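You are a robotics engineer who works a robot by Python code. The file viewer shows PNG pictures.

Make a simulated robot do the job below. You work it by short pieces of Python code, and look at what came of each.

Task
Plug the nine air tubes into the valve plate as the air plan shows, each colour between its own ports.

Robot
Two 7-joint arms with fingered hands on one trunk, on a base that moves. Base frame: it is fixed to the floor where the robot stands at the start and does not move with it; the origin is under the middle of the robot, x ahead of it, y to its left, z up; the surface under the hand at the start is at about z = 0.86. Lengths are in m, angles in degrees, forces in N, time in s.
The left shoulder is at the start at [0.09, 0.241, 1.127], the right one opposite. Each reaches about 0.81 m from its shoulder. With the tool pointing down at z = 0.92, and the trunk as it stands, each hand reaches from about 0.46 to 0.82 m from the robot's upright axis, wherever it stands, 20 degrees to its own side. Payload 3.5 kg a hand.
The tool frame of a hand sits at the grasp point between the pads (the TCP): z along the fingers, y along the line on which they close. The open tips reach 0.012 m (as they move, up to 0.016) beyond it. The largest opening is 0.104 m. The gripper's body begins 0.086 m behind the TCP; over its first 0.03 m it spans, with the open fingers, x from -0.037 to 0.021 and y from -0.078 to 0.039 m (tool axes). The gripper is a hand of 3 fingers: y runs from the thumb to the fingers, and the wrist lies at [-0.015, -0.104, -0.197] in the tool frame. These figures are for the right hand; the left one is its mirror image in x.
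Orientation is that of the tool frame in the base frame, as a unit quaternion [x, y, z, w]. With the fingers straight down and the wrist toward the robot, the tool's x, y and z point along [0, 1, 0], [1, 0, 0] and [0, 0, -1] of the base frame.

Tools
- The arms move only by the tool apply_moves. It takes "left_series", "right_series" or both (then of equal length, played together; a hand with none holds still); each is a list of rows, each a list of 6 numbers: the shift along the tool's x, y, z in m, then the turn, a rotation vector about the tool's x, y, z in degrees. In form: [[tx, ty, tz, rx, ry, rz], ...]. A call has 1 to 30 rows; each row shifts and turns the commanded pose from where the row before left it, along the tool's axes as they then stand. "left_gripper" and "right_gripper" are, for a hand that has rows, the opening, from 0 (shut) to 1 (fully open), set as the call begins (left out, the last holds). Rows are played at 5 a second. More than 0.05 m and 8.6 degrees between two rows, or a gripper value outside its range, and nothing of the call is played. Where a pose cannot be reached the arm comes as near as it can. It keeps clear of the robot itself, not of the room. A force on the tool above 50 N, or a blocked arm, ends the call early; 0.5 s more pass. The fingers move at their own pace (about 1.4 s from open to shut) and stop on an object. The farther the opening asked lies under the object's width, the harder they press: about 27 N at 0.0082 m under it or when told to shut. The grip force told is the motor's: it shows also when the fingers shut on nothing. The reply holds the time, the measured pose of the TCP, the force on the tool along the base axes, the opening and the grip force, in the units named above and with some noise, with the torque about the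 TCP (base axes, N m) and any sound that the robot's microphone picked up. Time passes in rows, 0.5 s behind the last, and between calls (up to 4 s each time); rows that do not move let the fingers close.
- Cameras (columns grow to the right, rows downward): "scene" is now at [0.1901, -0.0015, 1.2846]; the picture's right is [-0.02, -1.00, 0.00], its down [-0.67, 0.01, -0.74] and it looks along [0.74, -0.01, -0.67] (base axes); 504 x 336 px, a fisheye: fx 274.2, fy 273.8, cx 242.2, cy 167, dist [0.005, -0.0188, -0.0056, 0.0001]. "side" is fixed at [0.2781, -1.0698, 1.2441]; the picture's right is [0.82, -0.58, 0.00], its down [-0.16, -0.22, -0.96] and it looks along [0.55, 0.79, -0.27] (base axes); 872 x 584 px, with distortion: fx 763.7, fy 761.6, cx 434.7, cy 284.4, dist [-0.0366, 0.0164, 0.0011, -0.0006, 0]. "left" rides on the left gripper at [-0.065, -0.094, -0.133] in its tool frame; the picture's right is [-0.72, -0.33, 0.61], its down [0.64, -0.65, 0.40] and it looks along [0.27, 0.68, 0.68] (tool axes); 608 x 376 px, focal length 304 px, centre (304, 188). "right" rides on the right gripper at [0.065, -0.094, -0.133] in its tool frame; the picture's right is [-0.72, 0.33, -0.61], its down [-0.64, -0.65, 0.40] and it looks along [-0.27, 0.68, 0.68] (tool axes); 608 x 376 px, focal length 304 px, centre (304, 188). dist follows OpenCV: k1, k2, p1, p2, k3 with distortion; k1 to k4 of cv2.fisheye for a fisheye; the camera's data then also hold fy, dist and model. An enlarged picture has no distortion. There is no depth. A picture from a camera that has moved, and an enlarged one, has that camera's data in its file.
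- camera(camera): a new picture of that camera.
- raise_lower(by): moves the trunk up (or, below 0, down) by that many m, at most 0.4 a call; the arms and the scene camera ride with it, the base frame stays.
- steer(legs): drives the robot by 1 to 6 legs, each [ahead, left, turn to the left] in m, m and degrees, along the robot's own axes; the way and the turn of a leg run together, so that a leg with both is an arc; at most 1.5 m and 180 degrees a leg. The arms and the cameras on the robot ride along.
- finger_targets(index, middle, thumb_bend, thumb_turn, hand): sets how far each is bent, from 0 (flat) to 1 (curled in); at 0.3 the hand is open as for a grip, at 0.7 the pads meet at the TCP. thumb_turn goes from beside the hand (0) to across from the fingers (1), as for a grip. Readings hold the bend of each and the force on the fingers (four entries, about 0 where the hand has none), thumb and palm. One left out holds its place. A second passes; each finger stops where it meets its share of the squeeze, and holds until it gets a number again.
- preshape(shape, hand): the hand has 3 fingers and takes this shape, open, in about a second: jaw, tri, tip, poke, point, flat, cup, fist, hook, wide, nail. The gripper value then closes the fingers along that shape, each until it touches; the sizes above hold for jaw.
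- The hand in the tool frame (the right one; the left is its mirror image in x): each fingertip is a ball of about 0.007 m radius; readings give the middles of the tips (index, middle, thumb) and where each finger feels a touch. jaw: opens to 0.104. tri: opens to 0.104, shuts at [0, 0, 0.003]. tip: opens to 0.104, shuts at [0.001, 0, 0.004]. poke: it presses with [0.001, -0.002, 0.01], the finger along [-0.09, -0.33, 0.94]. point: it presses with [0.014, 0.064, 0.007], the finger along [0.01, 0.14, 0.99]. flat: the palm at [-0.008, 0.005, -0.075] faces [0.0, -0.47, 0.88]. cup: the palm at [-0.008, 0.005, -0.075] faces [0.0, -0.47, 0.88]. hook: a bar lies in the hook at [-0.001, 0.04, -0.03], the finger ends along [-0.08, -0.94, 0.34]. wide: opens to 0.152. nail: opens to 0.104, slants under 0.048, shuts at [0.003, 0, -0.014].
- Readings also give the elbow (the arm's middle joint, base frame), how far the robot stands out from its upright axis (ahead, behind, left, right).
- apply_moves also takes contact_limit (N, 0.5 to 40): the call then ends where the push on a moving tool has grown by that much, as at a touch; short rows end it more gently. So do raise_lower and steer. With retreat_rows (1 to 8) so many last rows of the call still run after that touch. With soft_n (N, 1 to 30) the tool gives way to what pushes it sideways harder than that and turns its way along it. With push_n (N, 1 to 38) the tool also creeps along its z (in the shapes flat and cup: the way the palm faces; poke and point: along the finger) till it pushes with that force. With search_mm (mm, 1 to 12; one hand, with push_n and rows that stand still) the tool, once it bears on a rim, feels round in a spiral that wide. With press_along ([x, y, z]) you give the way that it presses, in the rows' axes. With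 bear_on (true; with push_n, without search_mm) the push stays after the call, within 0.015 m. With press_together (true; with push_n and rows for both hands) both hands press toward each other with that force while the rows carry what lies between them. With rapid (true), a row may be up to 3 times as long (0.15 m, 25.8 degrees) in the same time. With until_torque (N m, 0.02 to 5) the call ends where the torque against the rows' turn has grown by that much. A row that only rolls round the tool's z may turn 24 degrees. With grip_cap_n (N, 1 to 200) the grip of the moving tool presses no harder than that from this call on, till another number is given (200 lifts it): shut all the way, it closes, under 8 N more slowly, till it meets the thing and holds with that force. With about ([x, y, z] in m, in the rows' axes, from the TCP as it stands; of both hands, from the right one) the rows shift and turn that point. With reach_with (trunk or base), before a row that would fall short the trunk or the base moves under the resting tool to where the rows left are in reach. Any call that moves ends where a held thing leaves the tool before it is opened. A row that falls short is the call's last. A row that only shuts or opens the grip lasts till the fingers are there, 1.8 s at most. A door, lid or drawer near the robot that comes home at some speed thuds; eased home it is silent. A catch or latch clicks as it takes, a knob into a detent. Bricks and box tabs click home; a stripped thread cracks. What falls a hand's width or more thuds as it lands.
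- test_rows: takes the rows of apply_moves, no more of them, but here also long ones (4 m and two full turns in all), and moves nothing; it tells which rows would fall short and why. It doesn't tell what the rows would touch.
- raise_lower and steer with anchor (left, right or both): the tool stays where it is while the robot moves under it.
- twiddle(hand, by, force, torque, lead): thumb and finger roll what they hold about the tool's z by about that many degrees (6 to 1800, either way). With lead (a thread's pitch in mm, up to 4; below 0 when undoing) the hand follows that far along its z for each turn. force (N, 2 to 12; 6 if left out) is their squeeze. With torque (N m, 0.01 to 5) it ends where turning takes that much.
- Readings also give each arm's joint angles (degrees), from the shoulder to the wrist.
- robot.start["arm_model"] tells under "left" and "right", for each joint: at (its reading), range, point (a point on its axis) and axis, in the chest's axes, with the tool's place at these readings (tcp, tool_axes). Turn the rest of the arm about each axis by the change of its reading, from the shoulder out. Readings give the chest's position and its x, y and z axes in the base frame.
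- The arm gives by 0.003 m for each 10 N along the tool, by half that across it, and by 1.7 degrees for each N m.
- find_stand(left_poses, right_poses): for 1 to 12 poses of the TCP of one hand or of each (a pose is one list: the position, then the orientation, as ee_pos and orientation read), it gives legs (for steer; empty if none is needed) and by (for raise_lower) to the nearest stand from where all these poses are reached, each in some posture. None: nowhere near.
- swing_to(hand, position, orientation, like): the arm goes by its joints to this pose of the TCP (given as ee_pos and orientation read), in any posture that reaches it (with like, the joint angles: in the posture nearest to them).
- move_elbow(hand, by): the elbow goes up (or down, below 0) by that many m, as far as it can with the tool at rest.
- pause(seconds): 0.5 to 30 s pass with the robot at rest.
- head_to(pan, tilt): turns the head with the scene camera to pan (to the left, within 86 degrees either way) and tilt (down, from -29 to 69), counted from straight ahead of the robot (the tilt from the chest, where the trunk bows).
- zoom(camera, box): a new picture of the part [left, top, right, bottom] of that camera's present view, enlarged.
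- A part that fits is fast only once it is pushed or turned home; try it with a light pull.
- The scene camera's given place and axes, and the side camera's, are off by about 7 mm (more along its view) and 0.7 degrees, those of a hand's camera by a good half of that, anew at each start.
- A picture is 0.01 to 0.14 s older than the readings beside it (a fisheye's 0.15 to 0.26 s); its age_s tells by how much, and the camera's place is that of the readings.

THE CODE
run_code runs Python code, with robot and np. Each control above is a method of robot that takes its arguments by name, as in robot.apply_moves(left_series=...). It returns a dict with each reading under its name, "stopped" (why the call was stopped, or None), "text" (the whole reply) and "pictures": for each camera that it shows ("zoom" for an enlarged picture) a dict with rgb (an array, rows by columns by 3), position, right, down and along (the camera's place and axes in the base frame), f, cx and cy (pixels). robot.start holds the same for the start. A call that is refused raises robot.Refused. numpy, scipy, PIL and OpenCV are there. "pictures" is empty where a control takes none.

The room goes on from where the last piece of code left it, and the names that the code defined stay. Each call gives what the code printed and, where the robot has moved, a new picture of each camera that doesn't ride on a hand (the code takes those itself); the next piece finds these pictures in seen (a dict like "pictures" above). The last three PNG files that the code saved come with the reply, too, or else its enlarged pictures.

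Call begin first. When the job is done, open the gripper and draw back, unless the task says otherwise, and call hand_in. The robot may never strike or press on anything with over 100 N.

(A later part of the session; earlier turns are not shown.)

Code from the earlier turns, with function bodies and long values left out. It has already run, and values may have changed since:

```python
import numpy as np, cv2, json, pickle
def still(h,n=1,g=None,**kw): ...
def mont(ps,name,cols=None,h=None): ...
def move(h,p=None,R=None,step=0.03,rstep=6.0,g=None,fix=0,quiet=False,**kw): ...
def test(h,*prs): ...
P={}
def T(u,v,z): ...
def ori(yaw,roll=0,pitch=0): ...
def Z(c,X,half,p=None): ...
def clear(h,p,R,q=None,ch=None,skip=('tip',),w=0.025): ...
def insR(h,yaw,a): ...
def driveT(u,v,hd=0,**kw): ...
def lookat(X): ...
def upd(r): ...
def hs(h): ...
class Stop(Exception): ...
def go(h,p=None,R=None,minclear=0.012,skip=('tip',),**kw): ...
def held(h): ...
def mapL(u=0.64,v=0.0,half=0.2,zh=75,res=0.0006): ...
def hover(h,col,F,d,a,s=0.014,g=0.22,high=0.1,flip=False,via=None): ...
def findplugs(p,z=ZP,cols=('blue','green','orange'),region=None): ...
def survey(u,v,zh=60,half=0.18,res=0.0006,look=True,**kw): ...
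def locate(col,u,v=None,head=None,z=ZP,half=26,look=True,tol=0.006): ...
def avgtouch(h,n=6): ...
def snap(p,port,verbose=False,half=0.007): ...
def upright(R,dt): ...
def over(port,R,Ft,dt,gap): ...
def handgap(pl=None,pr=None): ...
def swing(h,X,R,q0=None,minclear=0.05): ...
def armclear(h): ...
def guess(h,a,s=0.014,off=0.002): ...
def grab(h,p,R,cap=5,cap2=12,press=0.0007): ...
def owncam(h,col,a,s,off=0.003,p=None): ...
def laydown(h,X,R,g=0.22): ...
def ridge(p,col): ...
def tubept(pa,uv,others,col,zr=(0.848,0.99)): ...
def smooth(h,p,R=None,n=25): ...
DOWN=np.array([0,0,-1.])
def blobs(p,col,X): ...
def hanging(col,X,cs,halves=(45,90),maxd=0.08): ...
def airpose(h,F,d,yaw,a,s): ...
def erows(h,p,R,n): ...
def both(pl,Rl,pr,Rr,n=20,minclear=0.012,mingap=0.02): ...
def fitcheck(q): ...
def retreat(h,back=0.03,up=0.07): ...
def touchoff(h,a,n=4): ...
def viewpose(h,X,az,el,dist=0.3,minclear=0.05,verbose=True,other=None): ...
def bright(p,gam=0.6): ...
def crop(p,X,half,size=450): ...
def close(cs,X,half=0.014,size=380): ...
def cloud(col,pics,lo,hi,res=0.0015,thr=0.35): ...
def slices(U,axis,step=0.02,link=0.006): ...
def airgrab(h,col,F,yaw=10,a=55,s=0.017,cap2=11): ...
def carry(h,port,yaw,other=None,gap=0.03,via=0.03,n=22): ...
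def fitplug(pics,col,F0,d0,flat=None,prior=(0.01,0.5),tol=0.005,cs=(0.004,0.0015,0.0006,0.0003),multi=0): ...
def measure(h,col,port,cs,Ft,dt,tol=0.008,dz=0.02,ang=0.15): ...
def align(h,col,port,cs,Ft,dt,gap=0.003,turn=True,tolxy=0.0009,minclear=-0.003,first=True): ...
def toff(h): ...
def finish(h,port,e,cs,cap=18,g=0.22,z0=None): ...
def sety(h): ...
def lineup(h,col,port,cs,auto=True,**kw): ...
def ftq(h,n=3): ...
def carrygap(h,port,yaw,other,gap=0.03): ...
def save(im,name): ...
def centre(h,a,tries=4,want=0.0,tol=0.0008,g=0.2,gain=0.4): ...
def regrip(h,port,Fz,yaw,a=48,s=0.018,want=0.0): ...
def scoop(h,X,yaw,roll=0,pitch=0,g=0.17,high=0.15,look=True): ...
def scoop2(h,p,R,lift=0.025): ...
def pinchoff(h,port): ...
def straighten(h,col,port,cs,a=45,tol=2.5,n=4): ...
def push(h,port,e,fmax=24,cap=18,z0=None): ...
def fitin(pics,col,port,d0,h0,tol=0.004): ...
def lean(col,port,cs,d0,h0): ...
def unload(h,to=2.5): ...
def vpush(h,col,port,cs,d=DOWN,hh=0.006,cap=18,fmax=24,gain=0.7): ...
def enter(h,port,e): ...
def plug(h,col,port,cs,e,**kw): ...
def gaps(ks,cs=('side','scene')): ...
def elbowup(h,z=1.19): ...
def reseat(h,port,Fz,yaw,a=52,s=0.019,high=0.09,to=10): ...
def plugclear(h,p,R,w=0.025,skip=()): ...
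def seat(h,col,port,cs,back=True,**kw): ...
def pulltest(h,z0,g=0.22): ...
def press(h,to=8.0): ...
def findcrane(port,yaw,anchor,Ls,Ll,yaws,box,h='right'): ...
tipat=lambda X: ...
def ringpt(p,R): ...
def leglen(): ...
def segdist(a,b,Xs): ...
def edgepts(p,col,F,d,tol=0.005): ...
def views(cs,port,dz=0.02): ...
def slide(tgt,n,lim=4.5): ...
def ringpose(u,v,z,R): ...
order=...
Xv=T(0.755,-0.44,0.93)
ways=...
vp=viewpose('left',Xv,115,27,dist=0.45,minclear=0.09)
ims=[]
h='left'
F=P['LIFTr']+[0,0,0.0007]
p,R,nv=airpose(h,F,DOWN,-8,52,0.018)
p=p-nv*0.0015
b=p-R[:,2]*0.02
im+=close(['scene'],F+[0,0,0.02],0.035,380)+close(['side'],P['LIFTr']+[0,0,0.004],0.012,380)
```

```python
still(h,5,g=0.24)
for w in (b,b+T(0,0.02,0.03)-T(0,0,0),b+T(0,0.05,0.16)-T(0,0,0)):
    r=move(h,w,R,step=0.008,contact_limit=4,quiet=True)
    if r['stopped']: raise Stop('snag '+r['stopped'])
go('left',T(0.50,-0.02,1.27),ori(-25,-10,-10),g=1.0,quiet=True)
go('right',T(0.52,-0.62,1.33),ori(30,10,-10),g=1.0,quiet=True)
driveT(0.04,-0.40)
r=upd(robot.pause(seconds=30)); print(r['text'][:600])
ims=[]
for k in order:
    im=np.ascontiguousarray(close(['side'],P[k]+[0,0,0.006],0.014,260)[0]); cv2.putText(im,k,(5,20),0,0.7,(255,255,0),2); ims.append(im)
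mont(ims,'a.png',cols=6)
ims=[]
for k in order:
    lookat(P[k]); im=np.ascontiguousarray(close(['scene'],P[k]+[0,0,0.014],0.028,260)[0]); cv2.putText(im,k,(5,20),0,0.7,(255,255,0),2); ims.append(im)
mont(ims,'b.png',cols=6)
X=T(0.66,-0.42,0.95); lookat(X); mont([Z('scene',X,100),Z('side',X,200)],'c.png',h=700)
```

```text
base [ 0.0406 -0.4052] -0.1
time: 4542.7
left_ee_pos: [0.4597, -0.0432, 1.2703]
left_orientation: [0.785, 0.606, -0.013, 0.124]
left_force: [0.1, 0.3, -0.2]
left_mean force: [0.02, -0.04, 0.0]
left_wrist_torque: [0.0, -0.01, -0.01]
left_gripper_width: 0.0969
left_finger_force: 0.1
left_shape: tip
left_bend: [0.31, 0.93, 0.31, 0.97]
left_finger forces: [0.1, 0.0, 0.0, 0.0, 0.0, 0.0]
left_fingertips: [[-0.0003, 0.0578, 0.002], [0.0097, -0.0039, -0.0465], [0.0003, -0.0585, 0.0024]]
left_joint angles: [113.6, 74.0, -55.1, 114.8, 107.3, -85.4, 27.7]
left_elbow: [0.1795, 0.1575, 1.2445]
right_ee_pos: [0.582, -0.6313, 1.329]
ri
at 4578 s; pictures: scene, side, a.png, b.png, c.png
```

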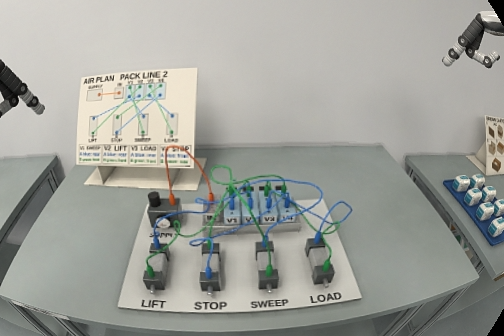

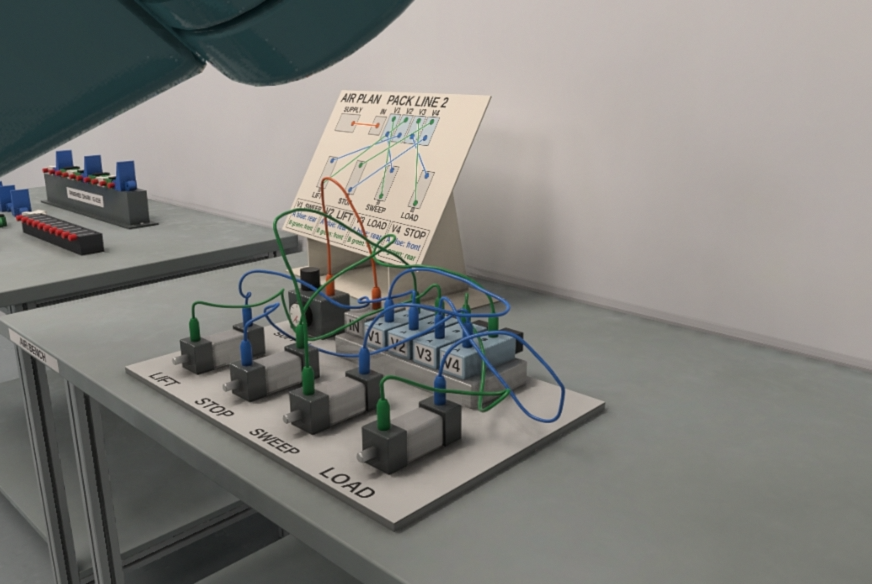

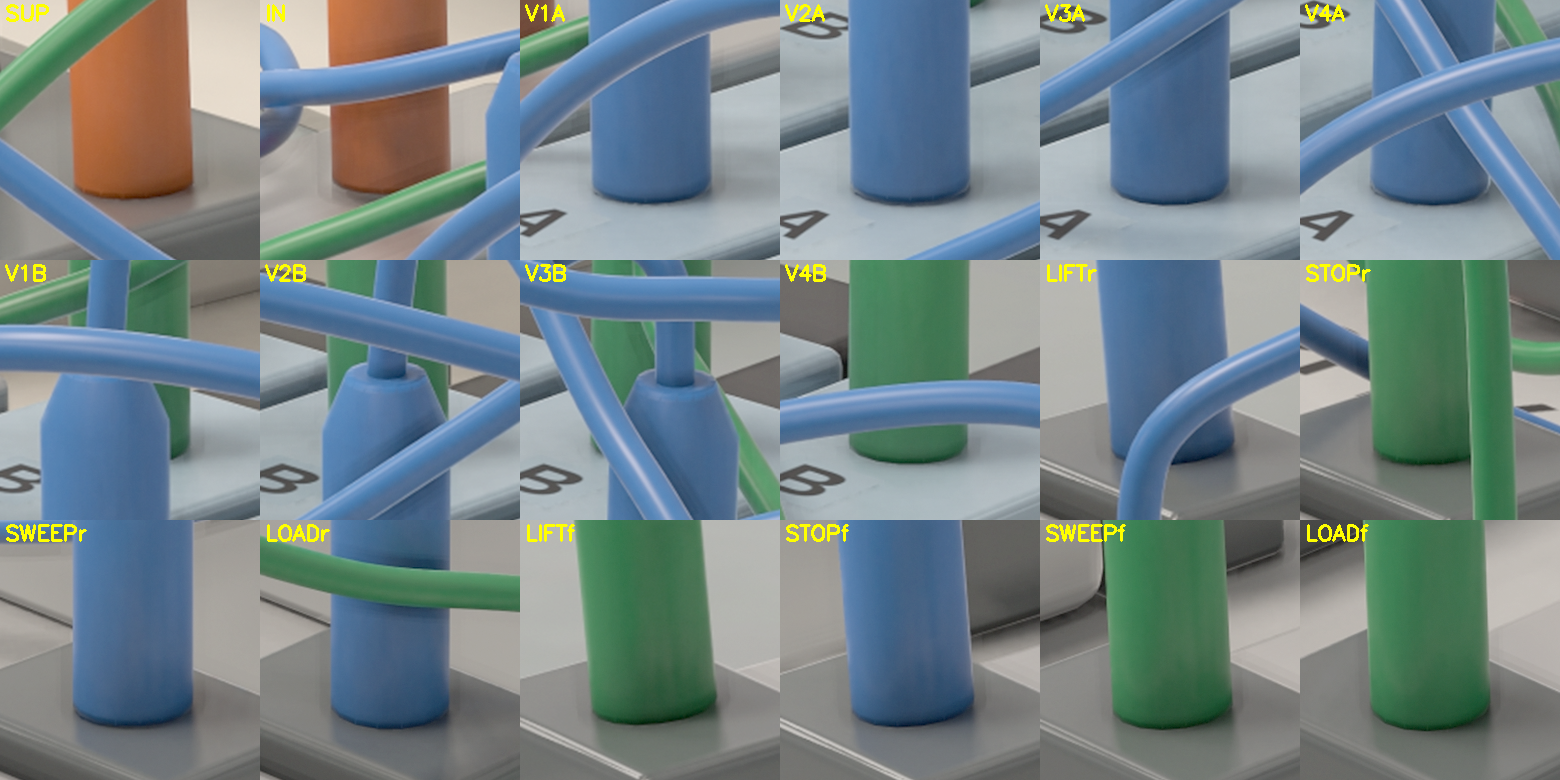

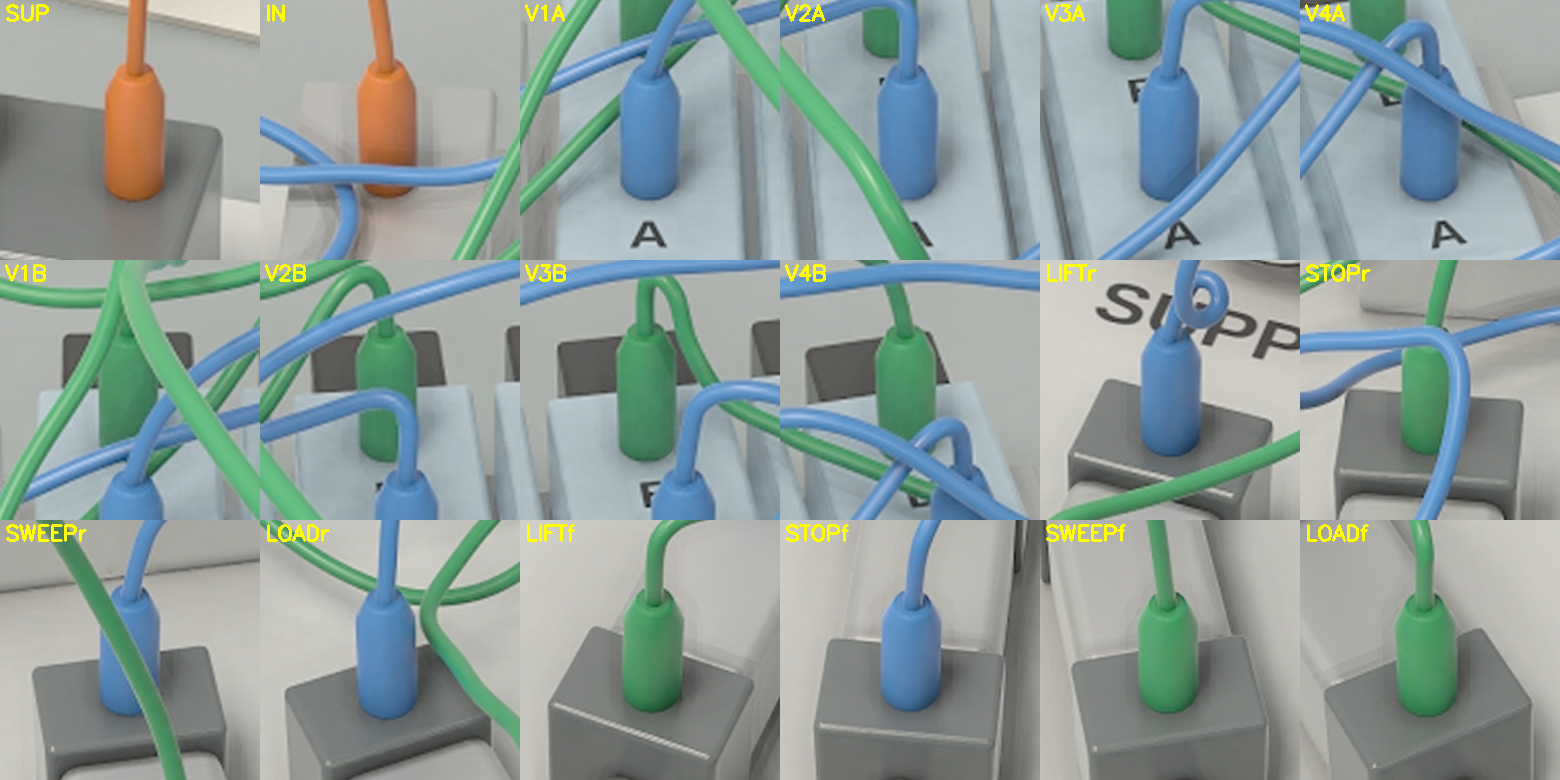

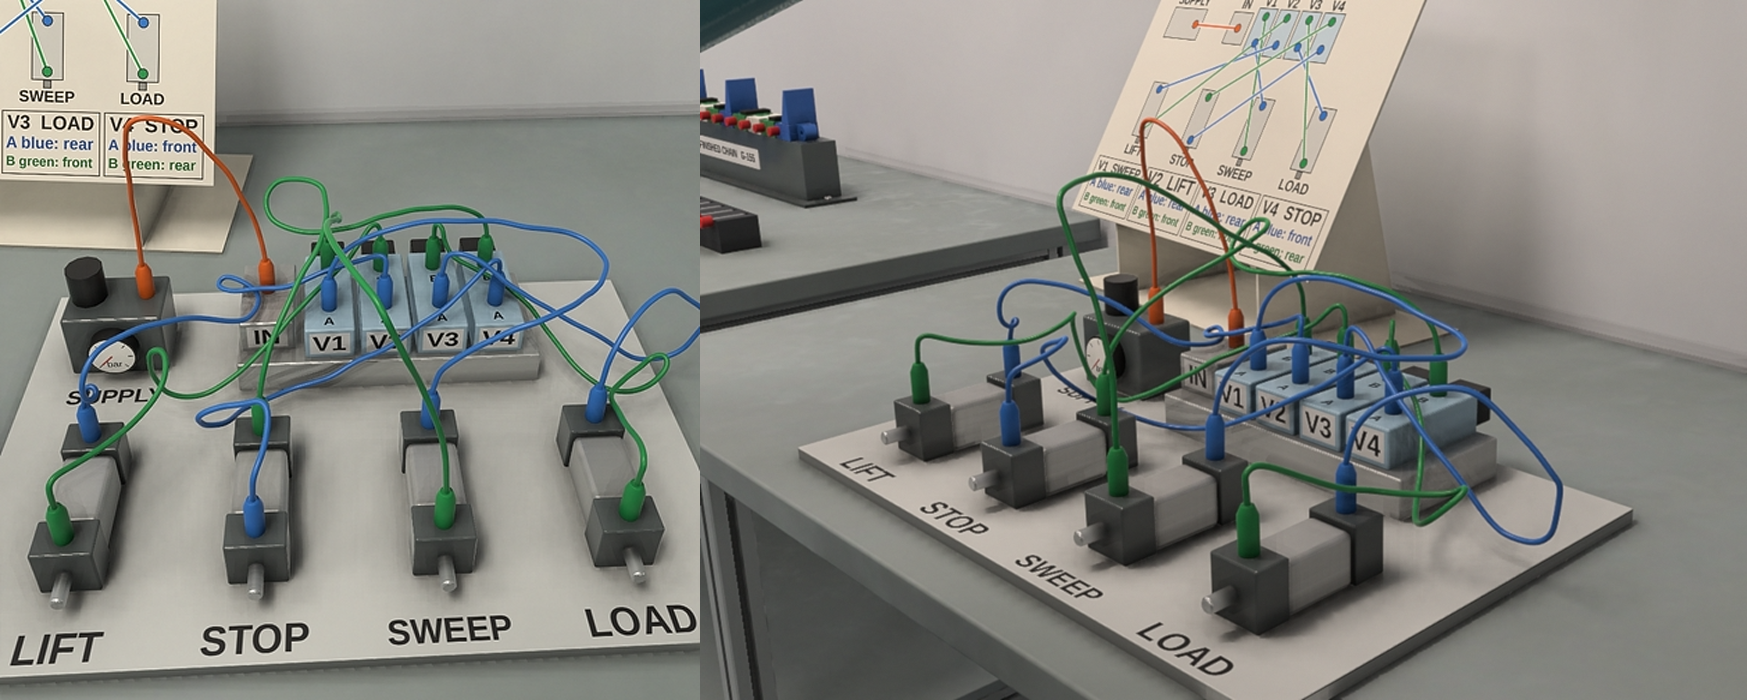

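Request:
hand_in()

```text
Handed in.
```

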